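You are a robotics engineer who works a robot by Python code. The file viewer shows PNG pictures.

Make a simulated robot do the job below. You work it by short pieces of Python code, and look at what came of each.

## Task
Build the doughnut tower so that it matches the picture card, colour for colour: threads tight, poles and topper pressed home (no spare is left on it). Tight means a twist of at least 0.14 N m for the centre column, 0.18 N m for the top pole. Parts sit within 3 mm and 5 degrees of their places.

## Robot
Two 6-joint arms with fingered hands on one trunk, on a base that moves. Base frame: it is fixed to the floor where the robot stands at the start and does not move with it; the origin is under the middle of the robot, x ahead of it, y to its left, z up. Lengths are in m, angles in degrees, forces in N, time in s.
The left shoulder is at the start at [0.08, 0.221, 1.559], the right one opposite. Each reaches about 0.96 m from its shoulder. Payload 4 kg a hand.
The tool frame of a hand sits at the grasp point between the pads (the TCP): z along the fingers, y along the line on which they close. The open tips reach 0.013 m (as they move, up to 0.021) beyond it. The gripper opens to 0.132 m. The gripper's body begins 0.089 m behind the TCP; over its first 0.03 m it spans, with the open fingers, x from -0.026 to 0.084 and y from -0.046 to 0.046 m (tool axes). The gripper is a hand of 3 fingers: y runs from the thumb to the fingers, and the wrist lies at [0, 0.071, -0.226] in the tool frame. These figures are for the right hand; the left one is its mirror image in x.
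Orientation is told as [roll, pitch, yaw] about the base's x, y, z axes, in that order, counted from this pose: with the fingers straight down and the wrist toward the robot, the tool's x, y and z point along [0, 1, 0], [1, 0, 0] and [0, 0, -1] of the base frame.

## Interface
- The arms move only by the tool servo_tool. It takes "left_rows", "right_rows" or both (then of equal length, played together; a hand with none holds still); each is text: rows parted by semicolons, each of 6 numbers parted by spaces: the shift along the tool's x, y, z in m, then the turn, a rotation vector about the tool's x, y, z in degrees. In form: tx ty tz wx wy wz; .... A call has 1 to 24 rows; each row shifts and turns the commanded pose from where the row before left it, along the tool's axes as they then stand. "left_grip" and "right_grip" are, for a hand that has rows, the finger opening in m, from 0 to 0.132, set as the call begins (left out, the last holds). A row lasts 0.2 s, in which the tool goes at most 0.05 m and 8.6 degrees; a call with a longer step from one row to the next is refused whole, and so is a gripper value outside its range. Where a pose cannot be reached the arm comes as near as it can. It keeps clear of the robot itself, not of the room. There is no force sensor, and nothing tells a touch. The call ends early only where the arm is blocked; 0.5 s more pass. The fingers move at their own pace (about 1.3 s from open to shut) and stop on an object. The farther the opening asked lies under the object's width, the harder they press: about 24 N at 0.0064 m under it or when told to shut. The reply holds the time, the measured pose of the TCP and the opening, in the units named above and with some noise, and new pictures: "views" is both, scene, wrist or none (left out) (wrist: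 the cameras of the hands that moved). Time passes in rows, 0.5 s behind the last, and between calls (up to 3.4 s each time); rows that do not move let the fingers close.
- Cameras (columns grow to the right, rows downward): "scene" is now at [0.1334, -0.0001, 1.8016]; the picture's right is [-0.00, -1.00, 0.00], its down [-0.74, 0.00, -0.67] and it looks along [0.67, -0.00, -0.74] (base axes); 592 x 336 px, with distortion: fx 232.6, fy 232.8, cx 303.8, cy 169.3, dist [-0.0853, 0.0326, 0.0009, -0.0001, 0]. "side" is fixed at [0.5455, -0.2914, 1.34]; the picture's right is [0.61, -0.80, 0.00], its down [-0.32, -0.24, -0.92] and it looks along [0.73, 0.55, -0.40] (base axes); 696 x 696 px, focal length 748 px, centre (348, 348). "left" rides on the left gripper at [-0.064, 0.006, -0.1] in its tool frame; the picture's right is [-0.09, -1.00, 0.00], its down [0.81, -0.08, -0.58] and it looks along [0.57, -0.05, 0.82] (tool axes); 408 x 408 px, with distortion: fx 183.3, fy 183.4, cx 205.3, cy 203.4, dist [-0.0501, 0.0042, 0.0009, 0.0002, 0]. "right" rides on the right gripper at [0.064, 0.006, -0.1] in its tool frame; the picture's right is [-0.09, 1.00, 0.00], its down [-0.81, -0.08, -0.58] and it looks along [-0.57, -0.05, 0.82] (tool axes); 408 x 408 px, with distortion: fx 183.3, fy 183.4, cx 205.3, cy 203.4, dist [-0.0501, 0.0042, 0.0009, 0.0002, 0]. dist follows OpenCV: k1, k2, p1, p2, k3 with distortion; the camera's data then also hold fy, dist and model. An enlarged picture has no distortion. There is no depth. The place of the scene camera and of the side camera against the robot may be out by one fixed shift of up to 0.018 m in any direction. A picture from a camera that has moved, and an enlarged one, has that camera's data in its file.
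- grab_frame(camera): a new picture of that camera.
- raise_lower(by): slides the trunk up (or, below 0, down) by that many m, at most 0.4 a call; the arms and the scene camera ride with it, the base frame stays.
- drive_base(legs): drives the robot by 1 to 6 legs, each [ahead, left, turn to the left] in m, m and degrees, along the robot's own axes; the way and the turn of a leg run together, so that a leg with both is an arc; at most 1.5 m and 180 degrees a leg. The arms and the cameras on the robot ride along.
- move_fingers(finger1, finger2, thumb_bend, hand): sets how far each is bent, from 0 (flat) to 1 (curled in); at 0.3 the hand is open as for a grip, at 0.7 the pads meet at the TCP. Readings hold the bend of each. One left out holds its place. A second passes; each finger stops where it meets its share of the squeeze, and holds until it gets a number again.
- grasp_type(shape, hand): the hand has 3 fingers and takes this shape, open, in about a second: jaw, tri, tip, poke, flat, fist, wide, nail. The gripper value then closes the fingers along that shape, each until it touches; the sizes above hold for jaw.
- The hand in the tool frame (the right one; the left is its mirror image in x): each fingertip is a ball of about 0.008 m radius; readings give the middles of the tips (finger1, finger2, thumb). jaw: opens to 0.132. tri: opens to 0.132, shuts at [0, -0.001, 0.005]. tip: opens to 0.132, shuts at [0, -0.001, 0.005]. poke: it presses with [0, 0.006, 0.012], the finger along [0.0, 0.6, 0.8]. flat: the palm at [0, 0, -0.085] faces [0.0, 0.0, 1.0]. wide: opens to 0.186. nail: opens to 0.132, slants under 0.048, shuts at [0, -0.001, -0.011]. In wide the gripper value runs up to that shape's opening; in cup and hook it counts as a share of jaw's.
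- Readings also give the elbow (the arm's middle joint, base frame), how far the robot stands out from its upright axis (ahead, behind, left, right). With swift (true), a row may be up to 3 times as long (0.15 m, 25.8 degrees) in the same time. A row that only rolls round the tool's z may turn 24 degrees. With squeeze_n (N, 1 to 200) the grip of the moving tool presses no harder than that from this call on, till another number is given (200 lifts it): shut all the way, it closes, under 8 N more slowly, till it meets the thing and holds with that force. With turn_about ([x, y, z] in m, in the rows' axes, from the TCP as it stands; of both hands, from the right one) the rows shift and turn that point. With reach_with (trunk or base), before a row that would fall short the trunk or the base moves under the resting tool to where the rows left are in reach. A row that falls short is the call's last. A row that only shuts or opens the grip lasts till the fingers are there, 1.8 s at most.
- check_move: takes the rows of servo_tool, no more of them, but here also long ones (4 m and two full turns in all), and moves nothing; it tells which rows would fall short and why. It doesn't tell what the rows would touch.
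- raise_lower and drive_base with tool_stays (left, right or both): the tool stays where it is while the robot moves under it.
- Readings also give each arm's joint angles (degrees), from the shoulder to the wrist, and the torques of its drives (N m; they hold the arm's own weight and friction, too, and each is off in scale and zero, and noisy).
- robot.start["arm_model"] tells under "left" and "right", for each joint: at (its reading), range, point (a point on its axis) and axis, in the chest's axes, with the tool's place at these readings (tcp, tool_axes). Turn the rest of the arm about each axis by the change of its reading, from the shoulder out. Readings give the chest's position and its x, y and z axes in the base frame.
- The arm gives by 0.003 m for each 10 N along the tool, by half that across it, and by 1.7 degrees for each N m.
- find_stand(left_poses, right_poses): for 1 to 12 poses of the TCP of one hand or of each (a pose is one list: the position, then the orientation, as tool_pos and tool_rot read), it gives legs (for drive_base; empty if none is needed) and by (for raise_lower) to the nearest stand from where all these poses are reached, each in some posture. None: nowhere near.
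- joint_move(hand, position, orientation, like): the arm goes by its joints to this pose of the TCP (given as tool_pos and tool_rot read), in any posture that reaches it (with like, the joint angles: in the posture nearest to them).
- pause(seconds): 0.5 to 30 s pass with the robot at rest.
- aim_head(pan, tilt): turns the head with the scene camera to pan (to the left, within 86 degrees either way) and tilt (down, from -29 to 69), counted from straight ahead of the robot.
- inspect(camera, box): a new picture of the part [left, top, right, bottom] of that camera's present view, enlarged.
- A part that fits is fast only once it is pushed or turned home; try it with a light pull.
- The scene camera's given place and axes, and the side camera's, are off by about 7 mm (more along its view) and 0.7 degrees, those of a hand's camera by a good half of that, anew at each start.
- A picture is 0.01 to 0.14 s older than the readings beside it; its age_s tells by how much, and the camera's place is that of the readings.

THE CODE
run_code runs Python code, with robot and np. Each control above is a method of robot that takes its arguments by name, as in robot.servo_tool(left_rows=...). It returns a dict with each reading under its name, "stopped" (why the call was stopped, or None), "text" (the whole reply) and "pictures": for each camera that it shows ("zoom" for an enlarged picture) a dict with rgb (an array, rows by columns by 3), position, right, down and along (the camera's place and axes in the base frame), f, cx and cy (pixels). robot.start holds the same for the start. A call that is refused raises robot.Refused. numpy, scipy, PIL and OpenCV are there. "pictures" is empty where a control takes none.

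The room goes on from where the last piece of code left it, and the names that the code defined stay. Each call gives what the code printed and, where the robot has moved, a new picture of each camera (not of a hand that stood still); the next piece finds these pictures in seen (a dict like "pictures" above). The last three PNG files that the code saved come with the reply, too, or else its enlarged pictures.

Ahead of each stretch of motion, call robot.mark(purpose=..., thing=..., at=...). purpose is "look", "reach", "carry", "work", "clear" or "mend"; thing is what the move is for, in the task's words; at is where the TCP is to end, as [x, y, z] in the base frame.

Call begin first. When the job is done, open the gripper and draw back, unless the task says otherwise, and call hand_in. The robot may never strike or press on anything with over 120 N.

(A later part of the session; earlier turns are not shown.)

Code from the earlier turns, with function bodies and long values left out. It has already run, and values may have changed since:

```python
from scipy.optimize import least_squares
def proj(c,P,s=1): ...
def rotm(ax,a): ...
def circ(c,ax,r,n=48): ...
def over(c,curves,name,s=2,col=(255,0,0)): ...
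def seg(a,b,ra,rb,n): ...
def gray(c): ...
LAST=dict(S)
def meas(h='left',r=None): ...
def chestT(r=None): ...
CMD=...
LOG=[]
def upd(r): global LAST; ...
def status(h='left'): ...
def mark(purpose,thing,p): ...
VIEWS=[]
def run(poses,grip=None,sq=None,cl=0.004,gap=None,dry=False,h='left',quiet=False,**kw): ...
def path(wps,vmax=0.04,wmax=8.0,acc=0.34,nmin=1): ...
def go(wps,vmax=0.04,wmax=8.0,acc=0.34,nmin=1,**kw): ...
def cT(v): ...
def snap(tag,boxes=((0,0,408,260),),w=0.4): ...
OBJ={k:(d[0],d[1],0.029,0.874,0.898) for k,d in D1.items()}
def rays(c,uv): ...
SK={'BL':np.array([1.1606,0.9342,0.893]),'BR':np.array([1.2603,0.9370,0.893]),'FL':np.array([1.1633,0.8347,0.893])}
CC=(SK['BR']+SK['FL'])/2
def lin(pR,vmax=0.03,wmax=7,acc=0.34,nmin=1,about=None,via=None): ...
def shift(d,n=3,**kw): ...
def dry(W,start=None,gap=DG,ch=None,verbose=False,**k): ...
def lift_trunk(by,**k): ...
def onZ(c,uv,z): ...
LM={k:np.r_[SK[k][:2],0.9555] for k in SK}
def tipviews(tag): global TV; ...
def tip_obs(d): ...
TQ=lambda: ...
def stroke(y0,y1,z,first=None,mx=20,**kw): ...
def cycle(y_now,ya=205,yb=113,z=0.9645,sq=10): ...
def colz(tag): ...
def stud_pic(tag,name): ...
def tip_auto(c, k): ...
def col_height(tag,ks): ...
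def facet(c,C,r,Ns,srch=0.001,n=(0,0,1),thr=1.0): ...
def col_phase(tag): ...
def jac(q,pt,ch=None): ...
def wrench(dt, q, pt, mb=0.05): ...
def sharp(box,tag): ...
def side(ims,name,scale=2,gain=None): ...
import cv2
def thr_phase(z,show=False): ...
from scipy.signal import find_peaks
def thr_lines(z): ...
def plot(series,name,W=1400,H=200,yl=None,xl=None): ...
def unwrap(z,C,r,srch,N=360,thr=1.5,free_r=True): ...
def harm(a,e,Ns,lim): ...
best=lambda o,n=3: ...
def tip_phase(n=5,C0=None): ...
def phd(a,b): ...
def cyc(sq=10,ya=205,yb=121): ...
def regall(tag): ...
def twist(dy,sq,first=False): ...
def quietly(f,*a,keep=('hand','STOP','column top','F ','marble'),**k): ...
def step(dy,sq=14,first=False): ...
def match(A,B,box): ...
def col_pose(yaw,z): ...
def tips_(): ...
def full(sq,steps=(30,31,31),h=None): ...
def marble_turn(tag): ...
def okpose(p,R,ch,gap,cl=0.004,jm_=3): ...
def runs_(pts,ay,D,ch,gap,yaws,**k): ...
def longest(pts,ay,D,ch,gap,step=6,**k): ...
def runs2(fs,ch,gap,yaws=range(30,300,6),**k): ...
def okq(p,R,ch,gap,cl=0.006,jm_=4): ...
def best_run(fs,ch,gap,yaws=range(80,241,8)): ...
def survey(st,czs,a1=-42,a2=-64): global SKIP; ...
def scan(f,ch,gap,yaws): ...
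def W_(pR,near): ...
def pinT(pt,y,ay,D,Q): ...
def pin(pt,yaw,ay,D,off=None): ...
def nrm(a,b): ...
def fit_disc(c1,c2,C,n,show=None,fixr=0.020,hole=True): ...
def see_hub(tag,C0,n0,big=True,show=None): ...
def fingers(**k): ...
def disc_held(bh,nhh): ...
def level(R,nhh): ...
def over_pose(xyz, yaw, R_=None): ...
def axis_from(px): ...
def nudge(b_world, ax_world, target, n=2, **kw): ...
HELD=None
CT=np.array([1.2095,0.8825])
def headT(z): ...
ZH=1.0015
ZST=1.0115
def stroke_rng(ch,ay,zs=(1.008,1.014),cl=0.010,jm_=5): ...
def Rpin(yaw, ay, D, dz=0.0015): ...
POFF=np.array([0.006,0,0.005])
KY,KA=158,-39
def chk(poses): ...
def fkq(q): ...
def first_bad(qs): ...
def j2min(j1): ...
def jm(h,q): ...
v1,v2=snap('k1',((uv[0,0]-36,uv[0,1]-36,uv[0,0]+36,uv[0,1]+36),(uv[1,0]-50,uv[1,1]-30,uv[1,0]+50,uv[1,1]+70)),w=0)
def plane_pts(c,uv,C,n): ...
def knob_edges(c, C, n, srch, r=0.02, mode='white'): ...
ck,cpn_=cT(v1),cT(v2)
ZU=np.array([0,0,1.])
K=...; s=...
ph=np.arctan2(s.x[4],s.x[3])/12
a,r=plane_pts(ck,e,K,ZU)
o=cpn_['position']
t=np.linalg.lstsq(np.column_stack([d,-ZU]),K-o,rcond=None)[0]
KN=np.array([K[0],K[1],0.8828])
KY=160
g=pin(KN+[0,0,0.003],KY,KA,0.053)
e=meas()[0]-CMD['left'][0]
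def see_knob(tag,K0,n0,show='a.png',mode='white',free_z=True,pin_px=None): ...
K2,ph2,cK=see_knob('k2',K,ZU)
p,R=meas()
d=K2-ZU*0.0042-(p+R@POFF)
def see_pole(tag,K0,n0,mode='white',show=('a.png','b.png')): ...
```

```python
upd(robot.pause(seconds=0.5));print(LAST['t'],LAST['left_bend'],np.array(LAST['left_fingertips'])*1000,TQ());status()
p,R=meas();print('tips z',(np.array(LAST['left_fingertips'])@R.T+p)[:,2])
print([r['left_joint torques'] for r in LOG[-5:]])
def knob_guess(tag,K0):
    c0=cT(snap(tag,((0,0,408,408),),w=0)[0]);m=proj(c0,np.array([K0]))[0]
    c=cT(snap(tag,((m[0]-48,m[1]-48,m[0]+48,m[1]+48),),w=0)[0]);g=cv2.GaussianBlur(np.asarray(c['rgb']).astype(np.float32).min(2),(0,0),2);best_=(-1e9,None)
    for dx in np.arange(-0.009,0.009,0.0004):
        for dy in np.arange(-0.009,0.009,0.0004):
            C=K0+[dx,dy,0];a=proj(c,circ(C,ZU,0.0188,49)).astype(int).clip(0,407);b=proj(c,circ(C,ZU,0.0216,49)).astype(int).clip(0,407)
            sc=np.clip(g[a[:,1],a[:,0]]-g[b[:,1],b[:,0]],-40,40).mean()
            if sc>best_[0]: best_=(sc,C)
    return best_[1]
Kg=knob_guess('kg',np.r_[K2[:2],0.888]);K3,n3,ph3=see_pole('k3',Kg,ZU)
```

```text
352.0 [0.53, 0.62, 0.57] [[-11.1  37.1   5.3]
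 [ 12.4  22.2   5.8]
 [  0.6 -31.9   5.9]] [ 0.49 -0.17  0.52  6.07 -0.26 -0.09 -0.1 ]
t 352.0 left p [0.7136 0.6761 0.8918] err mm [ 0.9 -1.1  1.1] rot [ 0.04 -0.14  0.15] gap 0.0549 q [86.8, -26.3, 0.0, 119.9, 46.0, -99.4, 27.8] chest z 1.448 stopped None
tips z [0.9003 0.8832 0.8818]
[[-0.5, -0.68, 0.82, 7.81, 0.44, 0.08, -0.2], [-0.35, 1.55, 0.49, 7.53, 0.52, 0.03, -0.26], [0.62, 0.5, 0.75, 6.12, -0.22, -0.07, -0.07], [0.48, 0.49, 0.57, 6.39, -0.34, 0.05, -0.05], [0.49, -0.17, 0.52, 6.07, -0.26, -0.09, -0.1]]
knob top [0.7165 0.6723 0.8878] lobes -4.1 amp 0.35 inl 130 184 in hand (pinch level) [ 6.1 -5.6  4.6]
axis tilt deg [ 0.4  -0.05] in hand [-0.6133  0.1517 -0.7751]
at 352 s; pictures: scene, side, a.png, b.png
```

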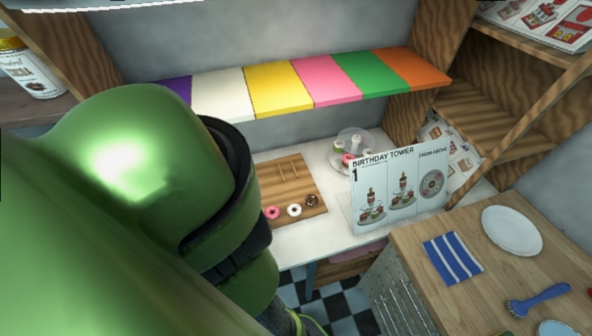

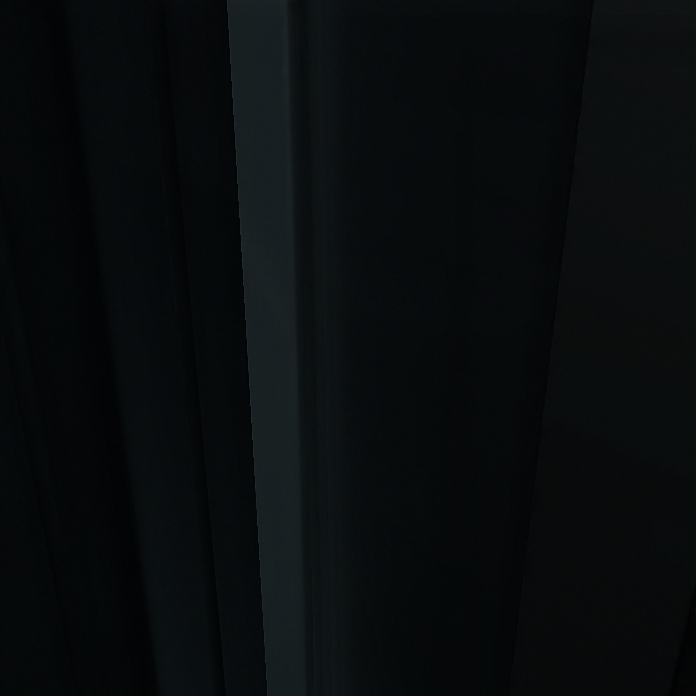

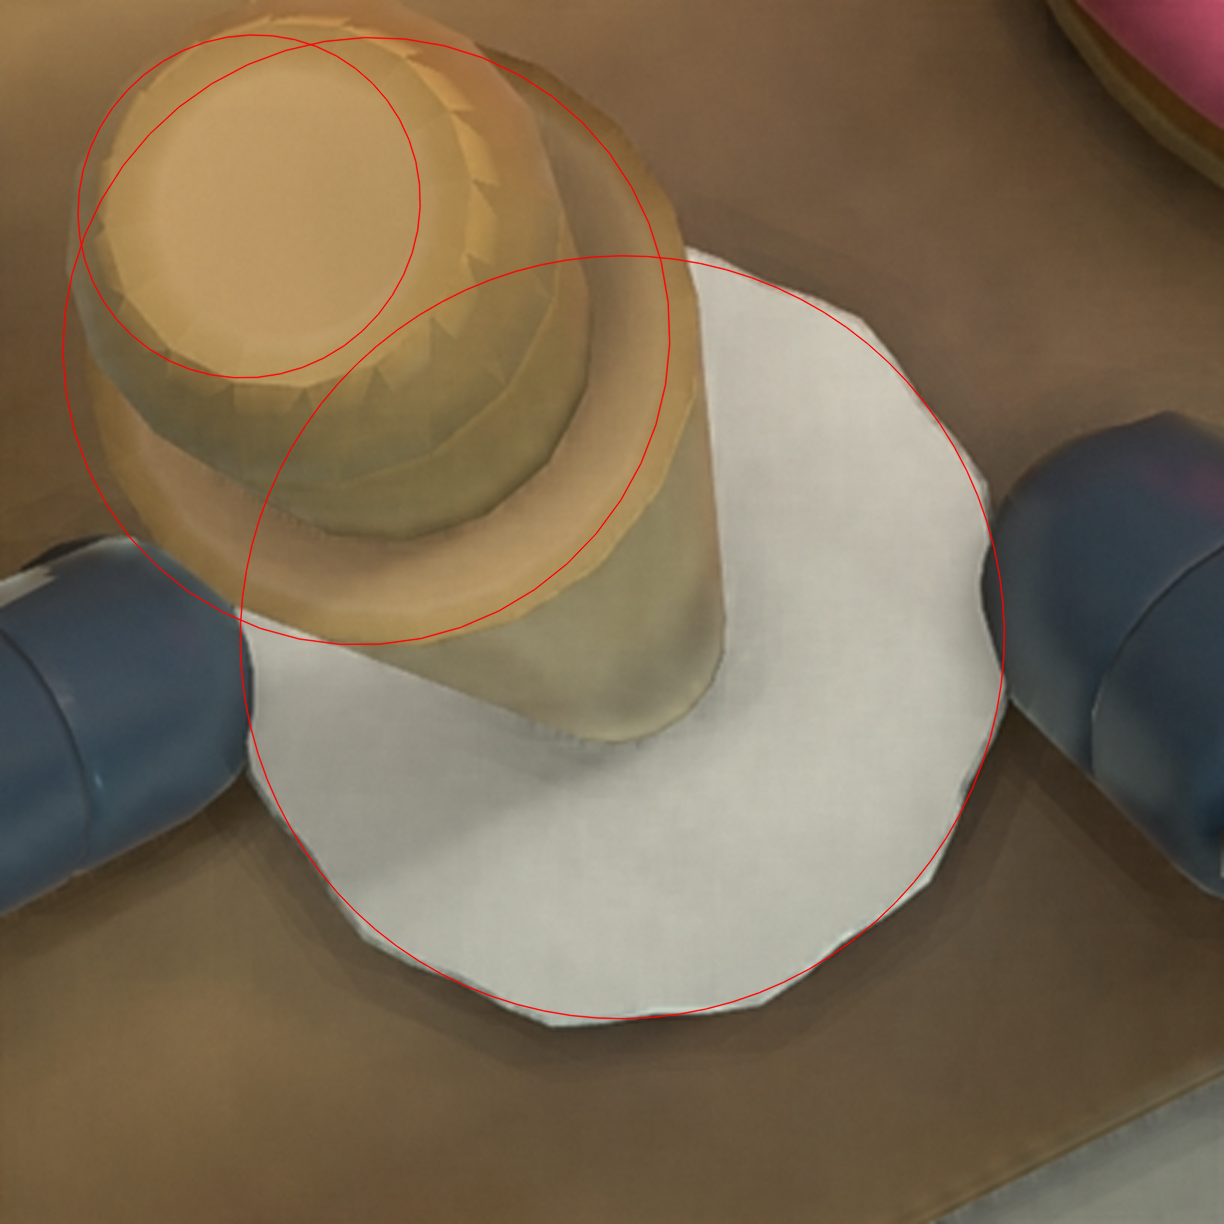

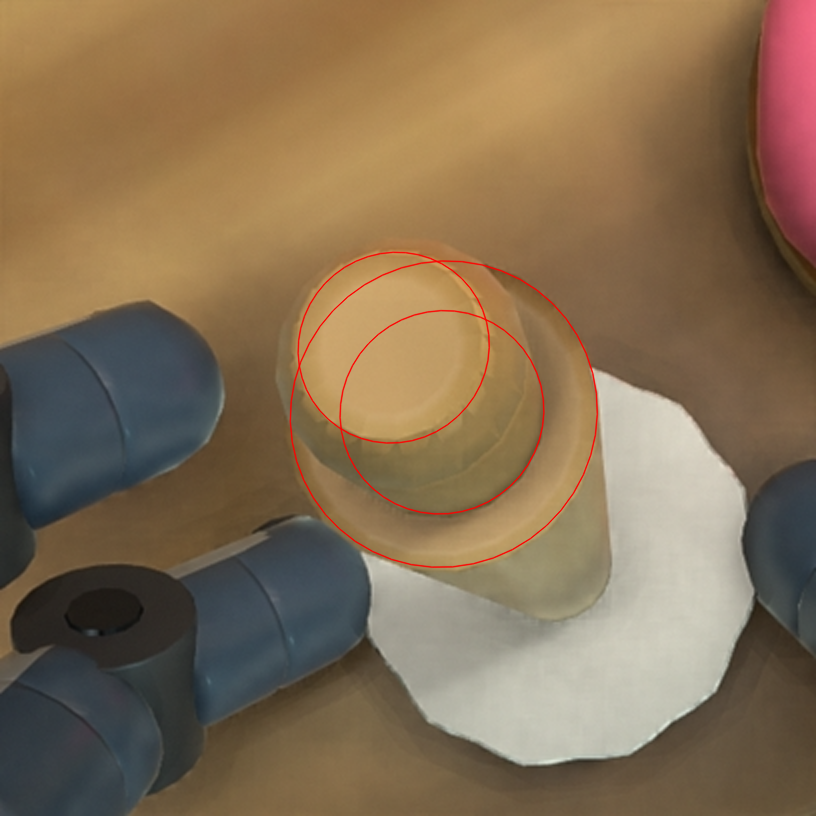

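```python
shift([0,0,0.002],n=1,gap=0.058)
print(LAST['left_bend'],np.array(LAST['left_fingertips'])*1000,TQ())
fingers(finger2=0.645,thumb_bend=0.59)
p,R=meas();print('tips z',(np.array(LAST['left_fingertips'])@R.T+p)[:,2],TQ())
Kg=knob_guess('kg',p+R@POFF+ZU*0.0042);K3,n3,ph3=see_pole('k4',Kg,ZU)
```

```text
1 rows ((0.0123, 'fing-pinkD', 1), 16.8, 'maxdq', 0) every row is in reach
t 352.7 left p [0.714  0.6765 0.8925] err mm [ 1.2 -0.7 -0.2] rot [-0.08  0.05  0.08] gap 0.0558 q [86.5, -26.4, 0.0, 120.2, 45.8, -99.3, 28.1] chest z 1.447 stopped None
[0.53, 0.62, 0.56] [[-11.1  37.1   5.3]
 [ 12.   21.9   4.3]
 [ -0.1 -32.6   4.5]] [-0.51  0.23  0.62  8.19  0.39  0.   -0.32]
t 353.6 bend [0.53, 0.58, 0.59] tips [[-11.1, 37.1, 5.3], [11.6, 26.0, 6.3], [-0.1, -26.3, 4.8]]
tips z [0.9008 0.8845 0.8843] [ 0.29  0.97  0.56  8.24  0.58 -0.02 -0.2 ]
knob top [0.7124 0.6759 0.8891] lobes -5.9 amp 0.31 inl 136 211 in hand (pinch level) [ 5.7 -0.6  4.8]
axis tilt deg [-2.15  0.4 ] in hand [-0.594   0.1972 -0.7799]
at 354 s; pictures: scene, left, side, a.png, b.png
```

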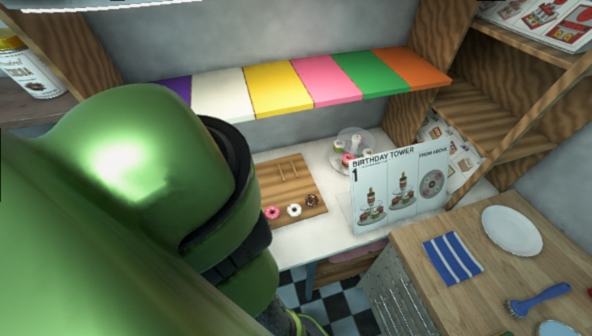

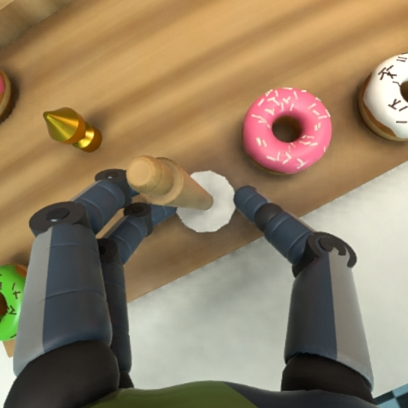

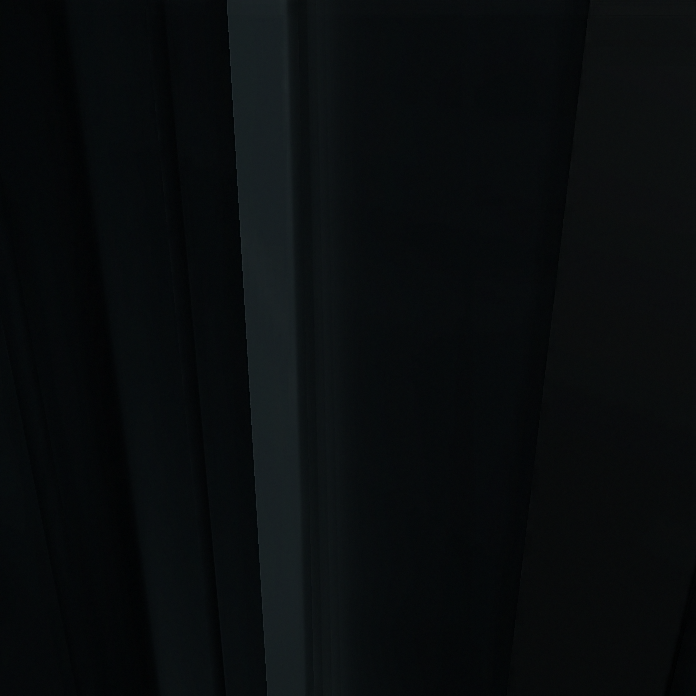

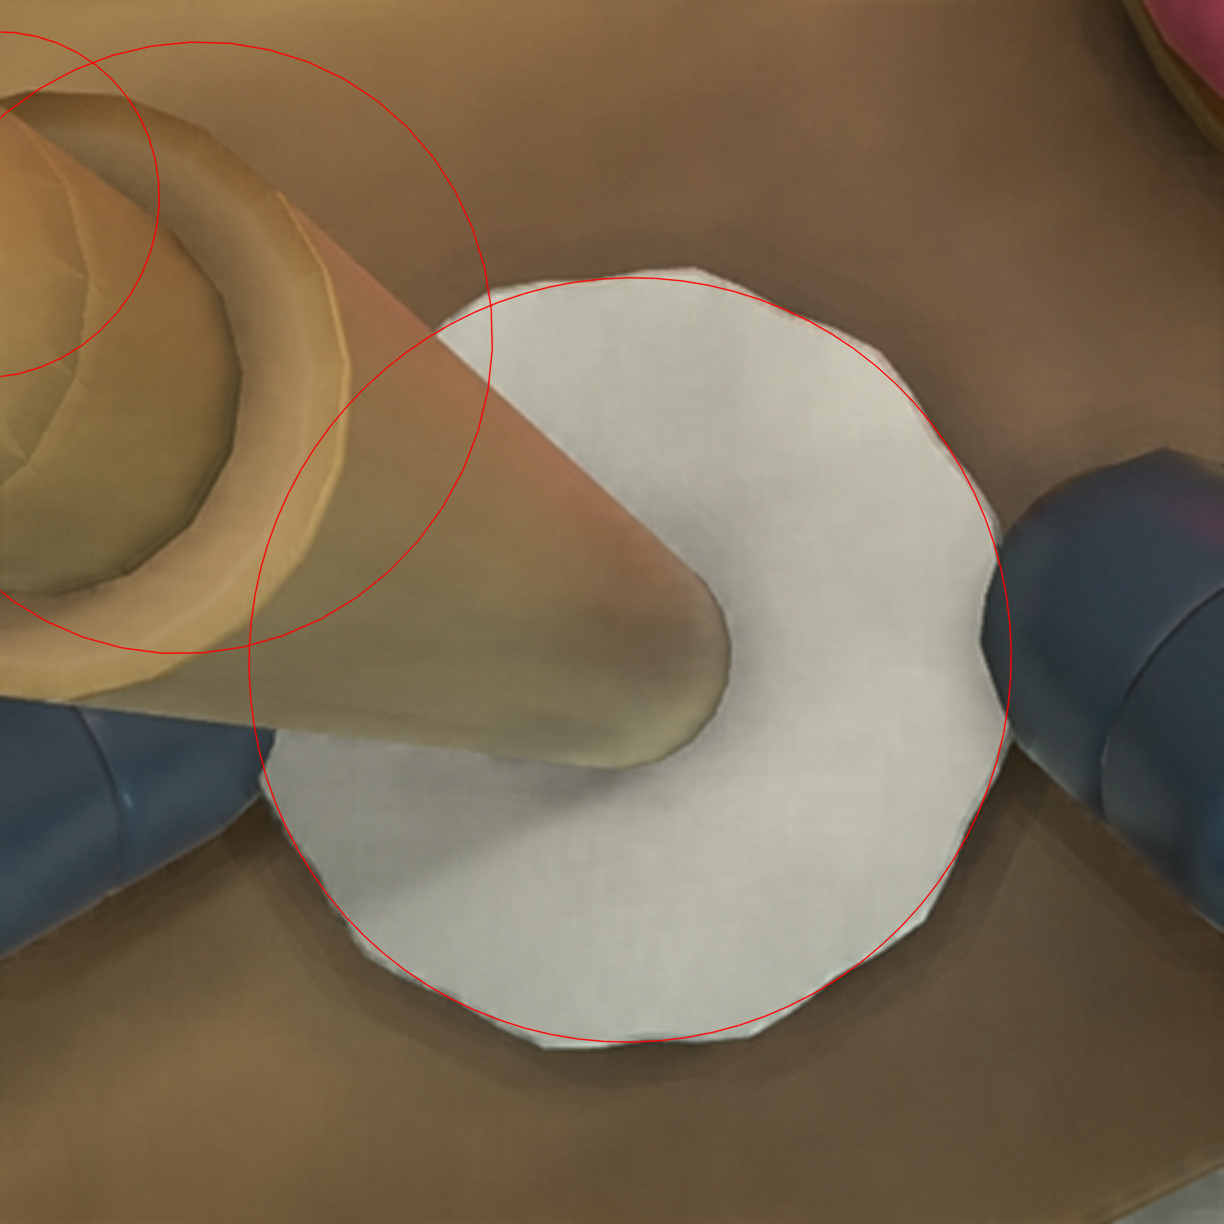

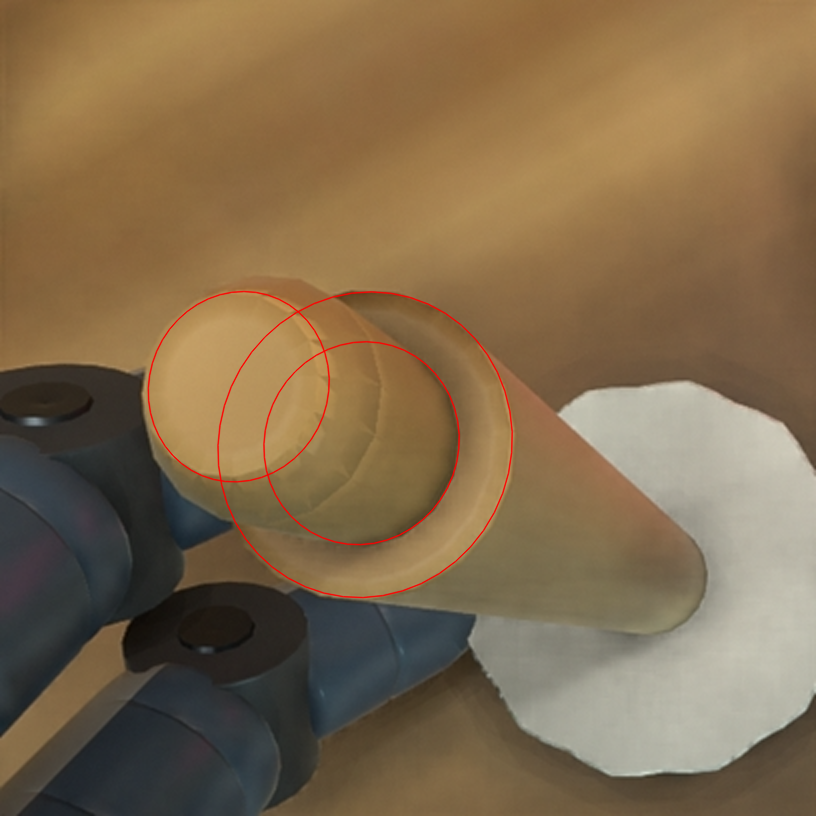

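```python
mark('carry','top pole',[*CT,1.012])
lift_trunk(0.024)
def pole_in_hand(tag,guess=None,mode='white',show=('a.png','b.png')):
    global kb,kn,HELD
    p,R=meas();K_,n,ph=see_pole(tag,p+R@kb,R@kn,mode=mode,show=show)
    kb=R.T@(K_-p);kn=R.T@n
    HELD=np.vstack([seg(kb,kb+kn*0.083,0.006,0.006,10),np.hstack([circ(kb-kn*0.0065,kn,0.014,13),np.full((13,1),0.0068)])]);return K_,n,ph
p,R=meas();kn=np.array([-0.594,0.1972,-0.7799]);kb=np.array([5.7,-0.6,4.8])/1000+kn*0.0042
K4,n4,ph4=pole_in_hand('k5')
def pole_pose(Kxyz,pyaw):
    # knob top centre at Kxyz, pole upright, pinch line heading pyaw
    R=level(CMD['left'][1],kn);d=R@np.array([0.012,0.053,0.0015]);R=rotm([0,0,1],np.radians(pyaw)-np.arctan2(d[1],d[0]))@R
    return np.array(Kxyz)-R@kb,R
SKIP={'marble','toppole','knob'}
tg=pole_pose([*CT,ZST+0.013+0.008],208)
W=[W_(pole_pose([0.735,0.705,0.945],163),150),W_(pole_pose([0.83,0.76,0.985],172),160),W_(pole_pose([1.05,0.85,1.028],194),180),W_(tg,200)]
print(dry(W,gap=0.058,verbose=True,vmax=0.038,acc=0.25));print(chk(path(W,vmax=0.038,acc=0.25)))
```

```text
cmd shift mm [ 0.3  -0.01 -0.13] rot [ 0.01  0.01 -0.02] rms 0.87 tips [-0.9 -0.1 -0.3  0.5 -0.1 -0.5  0.1  0.3 -0.6]
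t 354.6 left p [0.7132 0.6774 0.9158] err mm [ 0.2  0.2 -0.8] rot [-0.05  0.13  0.1 ] gap 0.049 q [86.5, -26.4, 0.0, 120.5, 45.7, -99.4, 28.3] chest z 1.469 stopped None
knob top [0.7115 0.6766 0.913 ] lobes -6.3 amp 0.32 inl 143 202 in hand (pinch level) [ 5.6 -0.2  4.6]
axis tilt deg [-2.35  0.45] in hand [-0.5928  0.2006 -0.7799]
1 [0.7156 0.6826 0.9232] [ 83. -26.   0. 122.  45. -98.  32.] 0.012 fing-pinkD
2 [0.7238 0.693  0.9351] [ 79. -26.   0. 123.  44. -95.  37.] 0.017 fing-pinkD
3 [0.7396 0.7085 0.9501] [ 73. -24.   0. 125.  43. -93.  44.] 0.032 fing-pinkD
4 [0.7664 0.7268 0.9649] [ 65. -22.   0. 126.  41. -88.  54.] 0.047 fing-pinkD
5 [0.796  0.743  0.9764] [ 57. -19.   0. 126.  37. -84.  64.] 0.061 held-pinkD
6 [0.8266 0.7586 0.9862] [ 50. -16.   0. 125.  32. -80.  73.] 0.077 held-pinkD
7 [0.8575 0.7741 0.9952] [ 43. -12.   0. 123.  27. -77.  82.] 0.092 fing-chocC
8 [0.8889 0.789  1.0034] [ 38.  -7.   0. 120.  22. -76.  91.] 0.092 wrist-shelf
9 [0.9207 0.8033 1.0109] [ 33.  -3.   0. 117.  17. -74.  98.] 0.077 wrist-shelf
10 [0.9529 0.8171 1.0176] [ 29.   2.   0. 113.  11. -73. 105.] 0.062 neck-card
11 [0.9856 0.8301 1.0235] [ 25.   8.   0. 107.   7. -72. 112.] 0.048 neck-card
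12 [1.0189 0.842  1.0281] [ 22.  13.   0. 101.   2. -71. 118.] 0.038 wrist-shelf
13 [1.053  0.8522 1.0309] [ 19.  18.   0.  94.  -3. -69. 124.] 0.029 wrist-shelf
14 [1.0875 0.8612 1.0324] [ 16.  24.   0.  86.  -7. -67. 130.] 0.022 wrist-shelf
15 [1.1222 0.8695 1.0336] [ 14.  30.   0.  77. -11. -64. 136.] 0.016 wrist-shelf
16 [1.1571 0.8768 1.0346] [ 12.  36.   0.  65. -15. -61. 143.] 0.01 wrist-shelf
17 [1.1835 0.8812 1.0351] [ 11.  42.   0.  55. -19. -58. 148.] 0.007 wrist-shelf
18 [1.2012 0.8835 1.0352] [ 10.  47.   0.  47. -21. -55. 152.] 0.005 wrist-shelf
19 [1.2101 0.8844 1.0353] [  9.  50.   0.  42. -23. -53. 155.] 0.005 wrist-shelf
(19, ((0.005, 'wrist-shelf', 19), 8.6, 'maxdq', 11.2))
every row is in reach
at 355 s; pictures: scene, right, left, side, a.png, b.png
```

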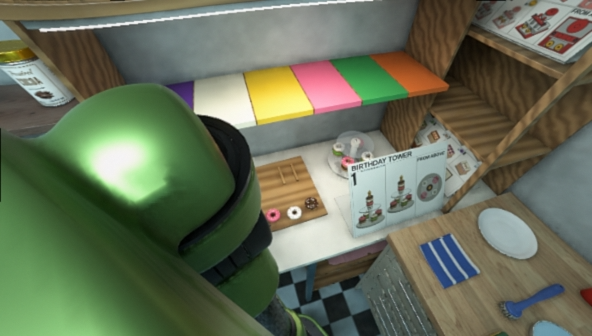

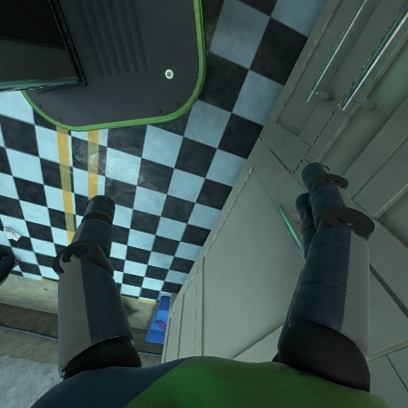

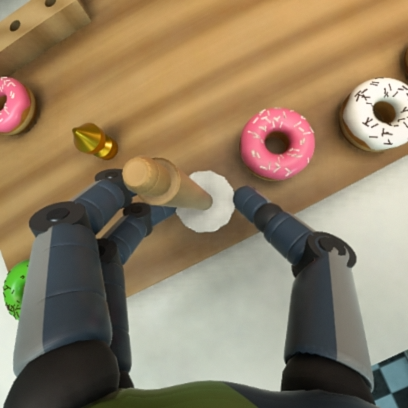

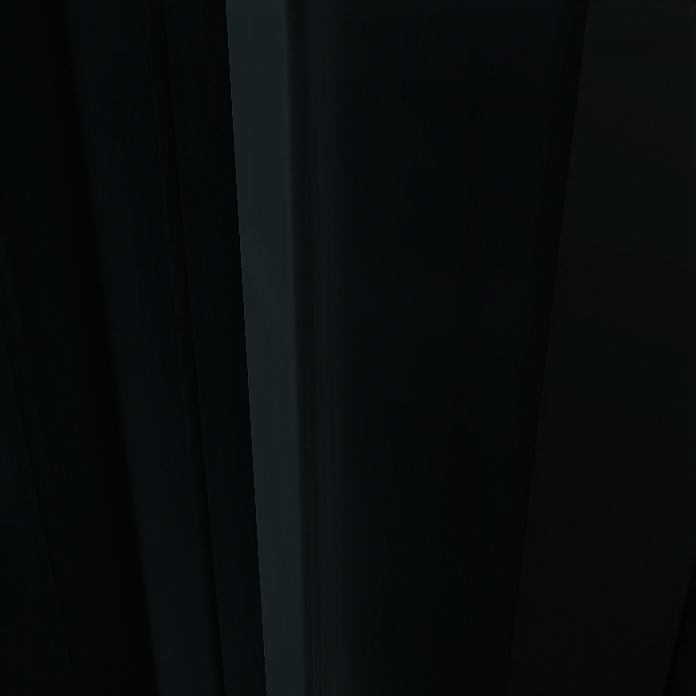

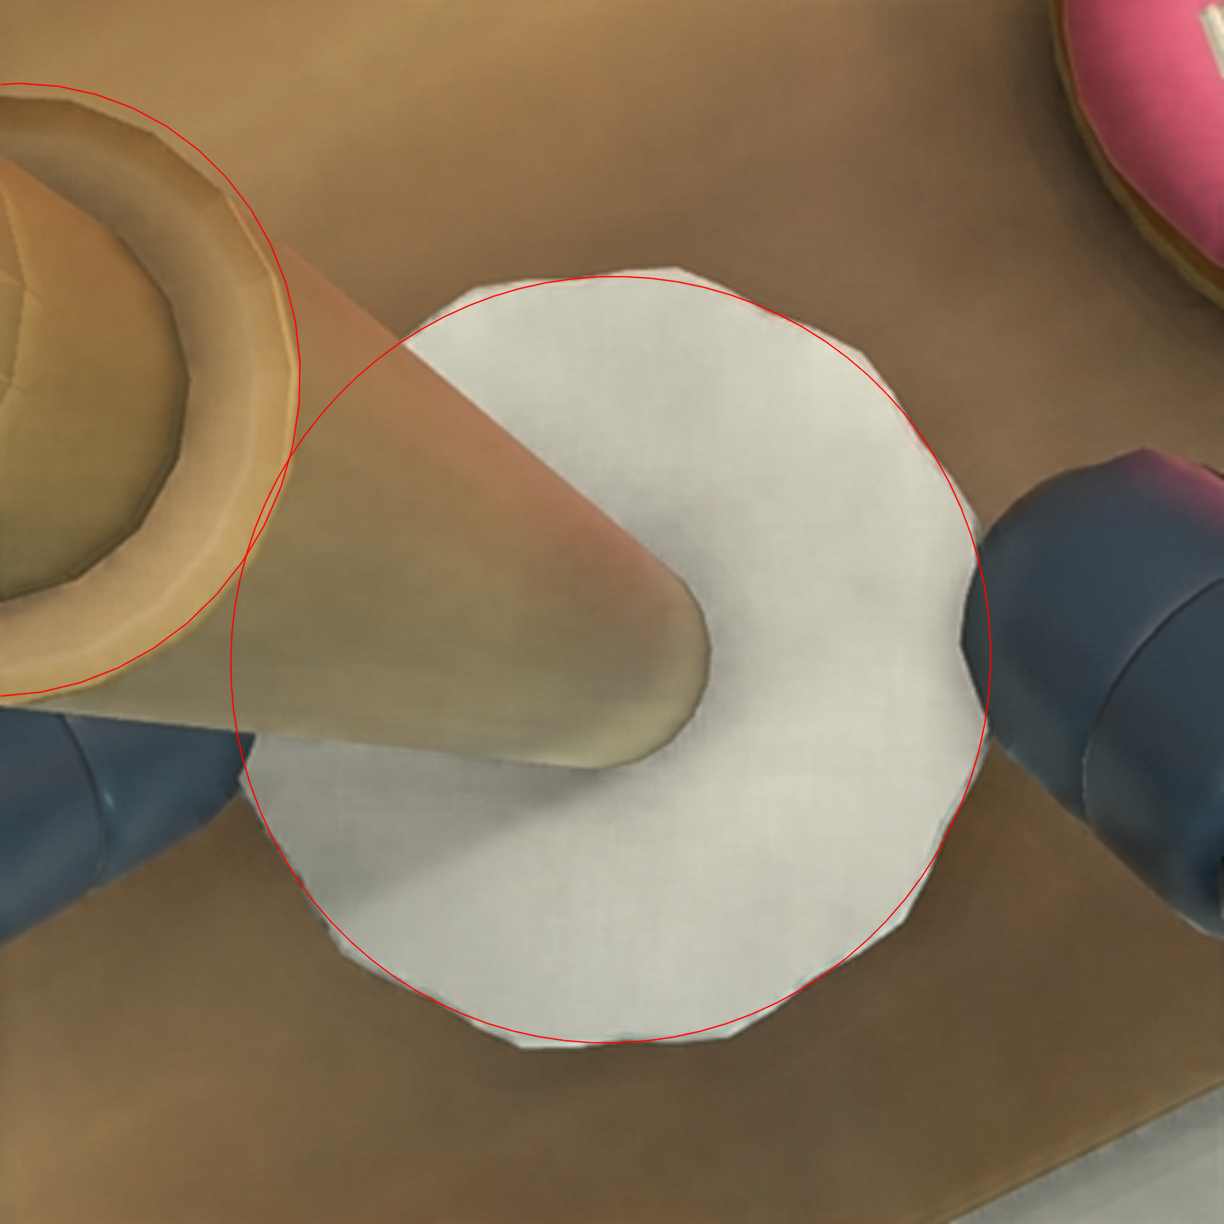

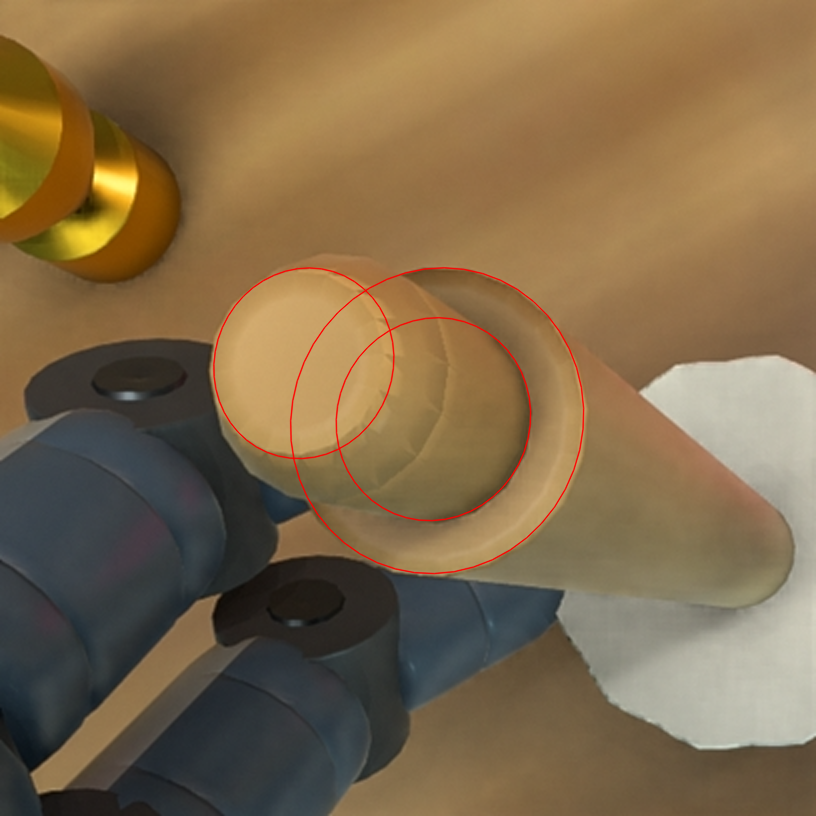

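```python
print(scan(lambda y:pole_pose([*CT,ZST+0.013+0.007],y),chestT(),0.058,range(160,216,6)))
print(scan(lambda y:pole_pose([*CT,ZH+0.013+0.004],y),chestT(),0.058,range(100,220,8)))
```

```text
160:4 wrist-shelf j50 q7=88 | 166:9 wrist-shelf j52 q7=95 | 172:10 held-colstud j50 q7=103 | 178:10 held-colstud j49 q7=111 | 184:10 held-colstud j46 q7=119 | 190:10 held-colstud j43 q7=128 | 196:8 wrist-shelf j35 q7=136 | 202:7 wrist-shelf j26 q7=145 | 208:6 wrist-shelf j17 q7=154 | 214:5 wrist-shelf j7 q7=164
100:1 held-colstud j16 q7=19 | 108:1 held-colstud j23 q7=29 | 116:1 held-colstud j27 q7=38 | 124:1 held-colstud j31 q7=47 | 132:1 held-colstud j36 q7=55 | 140:1 held-colstud j40 q7=64 | 148:1 held-colstud j45 q7=72 | 156:1 held-colstud j50 q7=82 | 164:1 held-colstud j50 q7=92 | 172:1 held-colstud j49 q7=102 | 180:1 held-colstud j46 q7=114 | 188:1 held-colstud j42 q7=125 | 196:1 held-colstud j34 q7=137 | 204:1 held-colstud j22 q7=149 | 212:1 held-colstud j8 q7=163
at 355 s; pictures: none, as the robot has not moved
```

```python
tg=pole_pose([*CT,ZST+0.013+0.007],186)
W=[W_(pole_pose([0.735,0.705,0.945],162),150),W_(pole_pose([0.83,0.76,0.985],167),160),W_(pole_pose([1.05,0.845,1.027],179),180),W_(tg,180)]
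go(W,gap=0.058,vmax=0.038,acc=0.25)
def find_axis(tag,A0,ks=None):
    # tower axis in the hand's present (measured) frame, from the lower poles' tips
    L0={k:LM[k].copy() for k in SK}
    for k in SK: LM[k]=L0[k]+np.r_[A0-CC[:2],0]
    try:
        tipviews(tag);o={}
        for k in(ks or TV):
            s,C=tip_auto(TV[k],k);o[k]=(C-L0[k])[:2];print(k,round(float(s),1),((C-LM[k])[:2]*1000).round(1),end=' | ')
    finally:
        for k in SK: LM[k]=L0[k]
    return o
K5,n5,ph5=pole_in_hand('k6',show=('a.png','c.png'))
o=find_axis('k6',CT)
```

```text
19 rows ((0.0057, 'fing-colstud', 17), 9.8, 'maxdq', 8.6) every row is in reach
t 358.9 left p [1.2095 0.8842 1.0348] err mm [-1.3  0.1  0.5] rot [-0.33  0.05  0.08] gap 0.0485 q [12.6, 38.4, 0.0, 62.5, -1.3, -57.6, 122.5] chest z 1.469 stopped None
knob top [1.2075 0.8829 1.0327] lobes -10.6 amp 0.25 inl 76 143 in hand (pinch level) [5.1 0.6 4.4]
axis tilt deg [0.45 0.33] in hand [-0.594   0.1938 -0.7808]
BL 7.5 [0.6 2.3] | BR 6.1 [1.1 1.4] | FL 7.7 [0.5 1.1] | FR 5.3 [ 2.4 -2.2] |
at 359 s; pictures: scene, left, side, a.png, c.png, b.png
```

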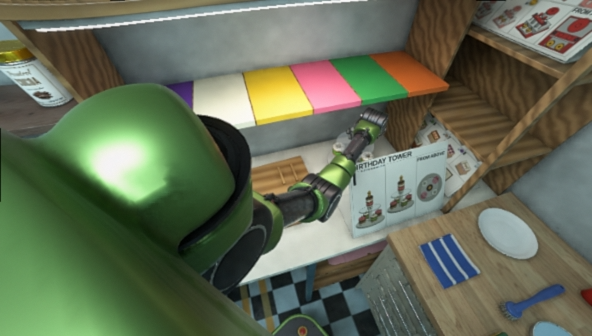

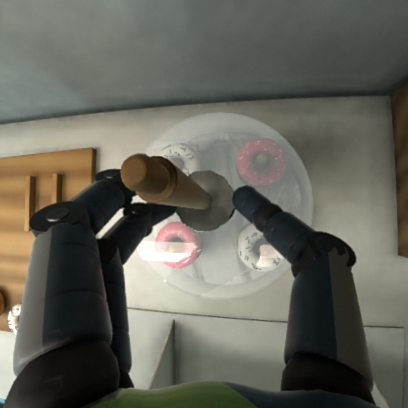

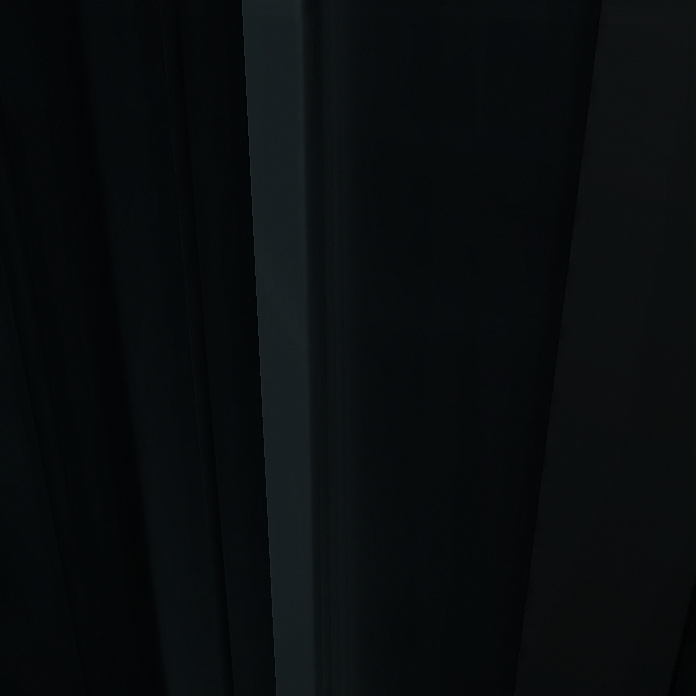

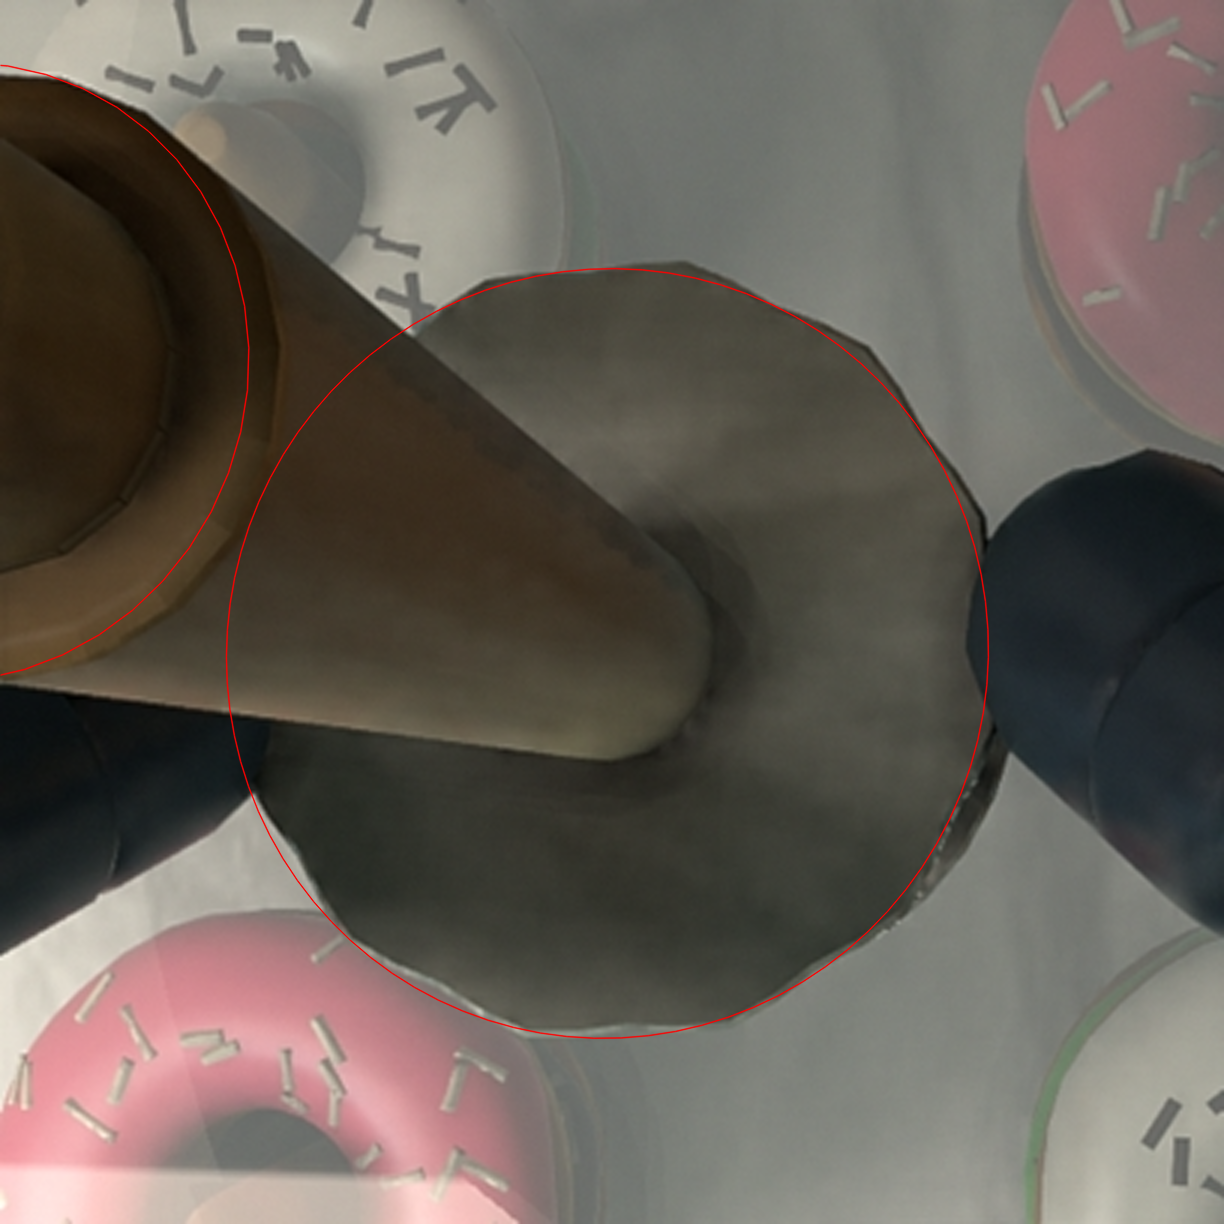

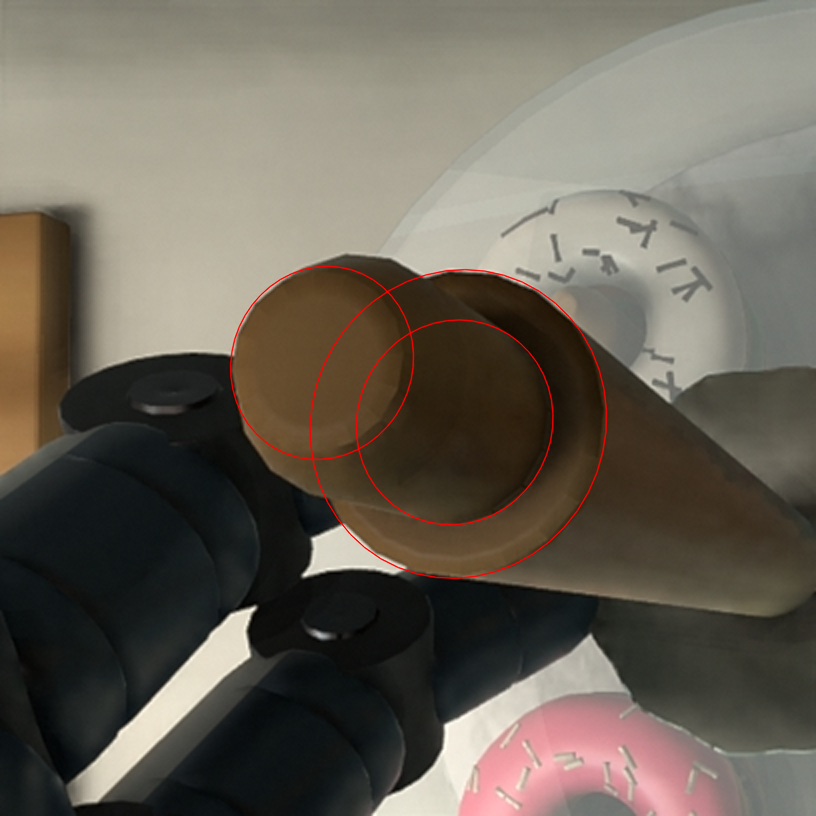

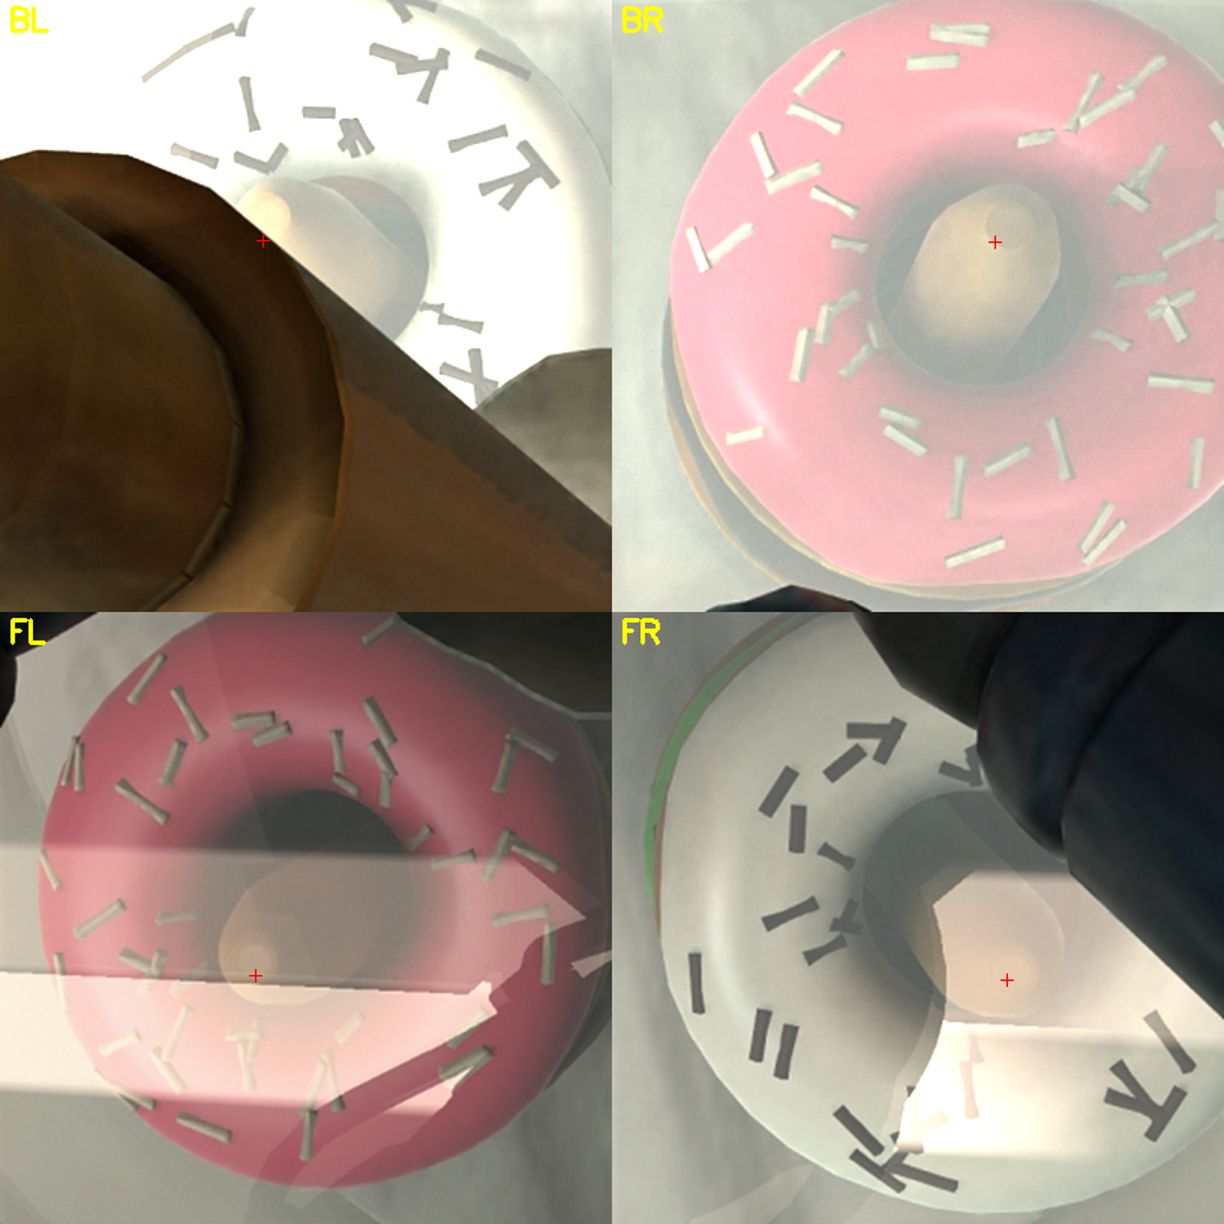

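```python
def knob_edges(c,C,n,srch,r=0.0200,mode='white'):
    g=cv2.GaussianBlur(np.asarray(c['rgb']).astype(np.float32).mean(2) if mode!='white' else np.asarray(c['rgb']).astype(np.float32).min(2),(0,0),1.0);out=[];ts=np.linspace(-srch,srch,81)
    p,R=meas();tips=np.array(LAST['left_fingertips'])@R.T+p
    rod=proj(c,np.array([C+n*t for t in np.linspace(0.0,0.08,30)]));rr=np.array([0.0068*c['f']/((C+n*t-c['position'])@c['along']) for t in np.linspace(0,0.08,30)])
    for d in circ(np.zeros(3),n,1.0,241)[:-1]:
        if np.linalg.norm(tips-(C+d*r-n*0.004),axis=1).min()<0.0105: continue
        uv=proj(c,C+np.outer(r+ts,d))-0.5
        if uv.min()<2 or uv.max()>405 or (np.linalg.norm(rod-uv[40],axis=1)<rr).any(): continue
        pr=cv2.remap(g,uv[None,:,0].astype(np.float32),uv[None,:,1].astype(np.float32),cv2.INTER_CUBIC)[0];dg=np.gradient(pr)/np.linalg.norm(uv[1]-uv[0])
        a=-dg if mode=='white' else dg if mode=='dark' else np.abs(dg)
        pk,_=find_peaks(a,height=max(0.35*a.max(),1.5))
        if len(pk)==0: continue
        i=pk[0];f=(a[i-1]-a[i+1])/(2*(a[i-1]-2*a[i]+a[i+1]));out.append(uv[i]+f*(uv[i+1]-uv[i-1])/2+0.5)
    return np.array(out)
K5,n5,ph5=pole_in_hand('k6',mode='dark',show=('a.png','c.png'))
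A=CC[:2]+(o['BR']+o['FL'])/2;print('axis',A,'knob bottom',K5-n5*0.013)
```

```text
knob top [1.2077 0.8833 1.0314] lobes -10.9 amp 0.32 inl 123 152 in hand (pinch level) [5.5 0.2 5.6]
axis tilt deg [-0.2   0.18] in hand [-0.5901  0.2047 -0.781 ]
axis [1.2103 0.8838] knob bottom [1.2078 0.8833 1.0184]
at 359 s; pictures: a.png, c.png
```

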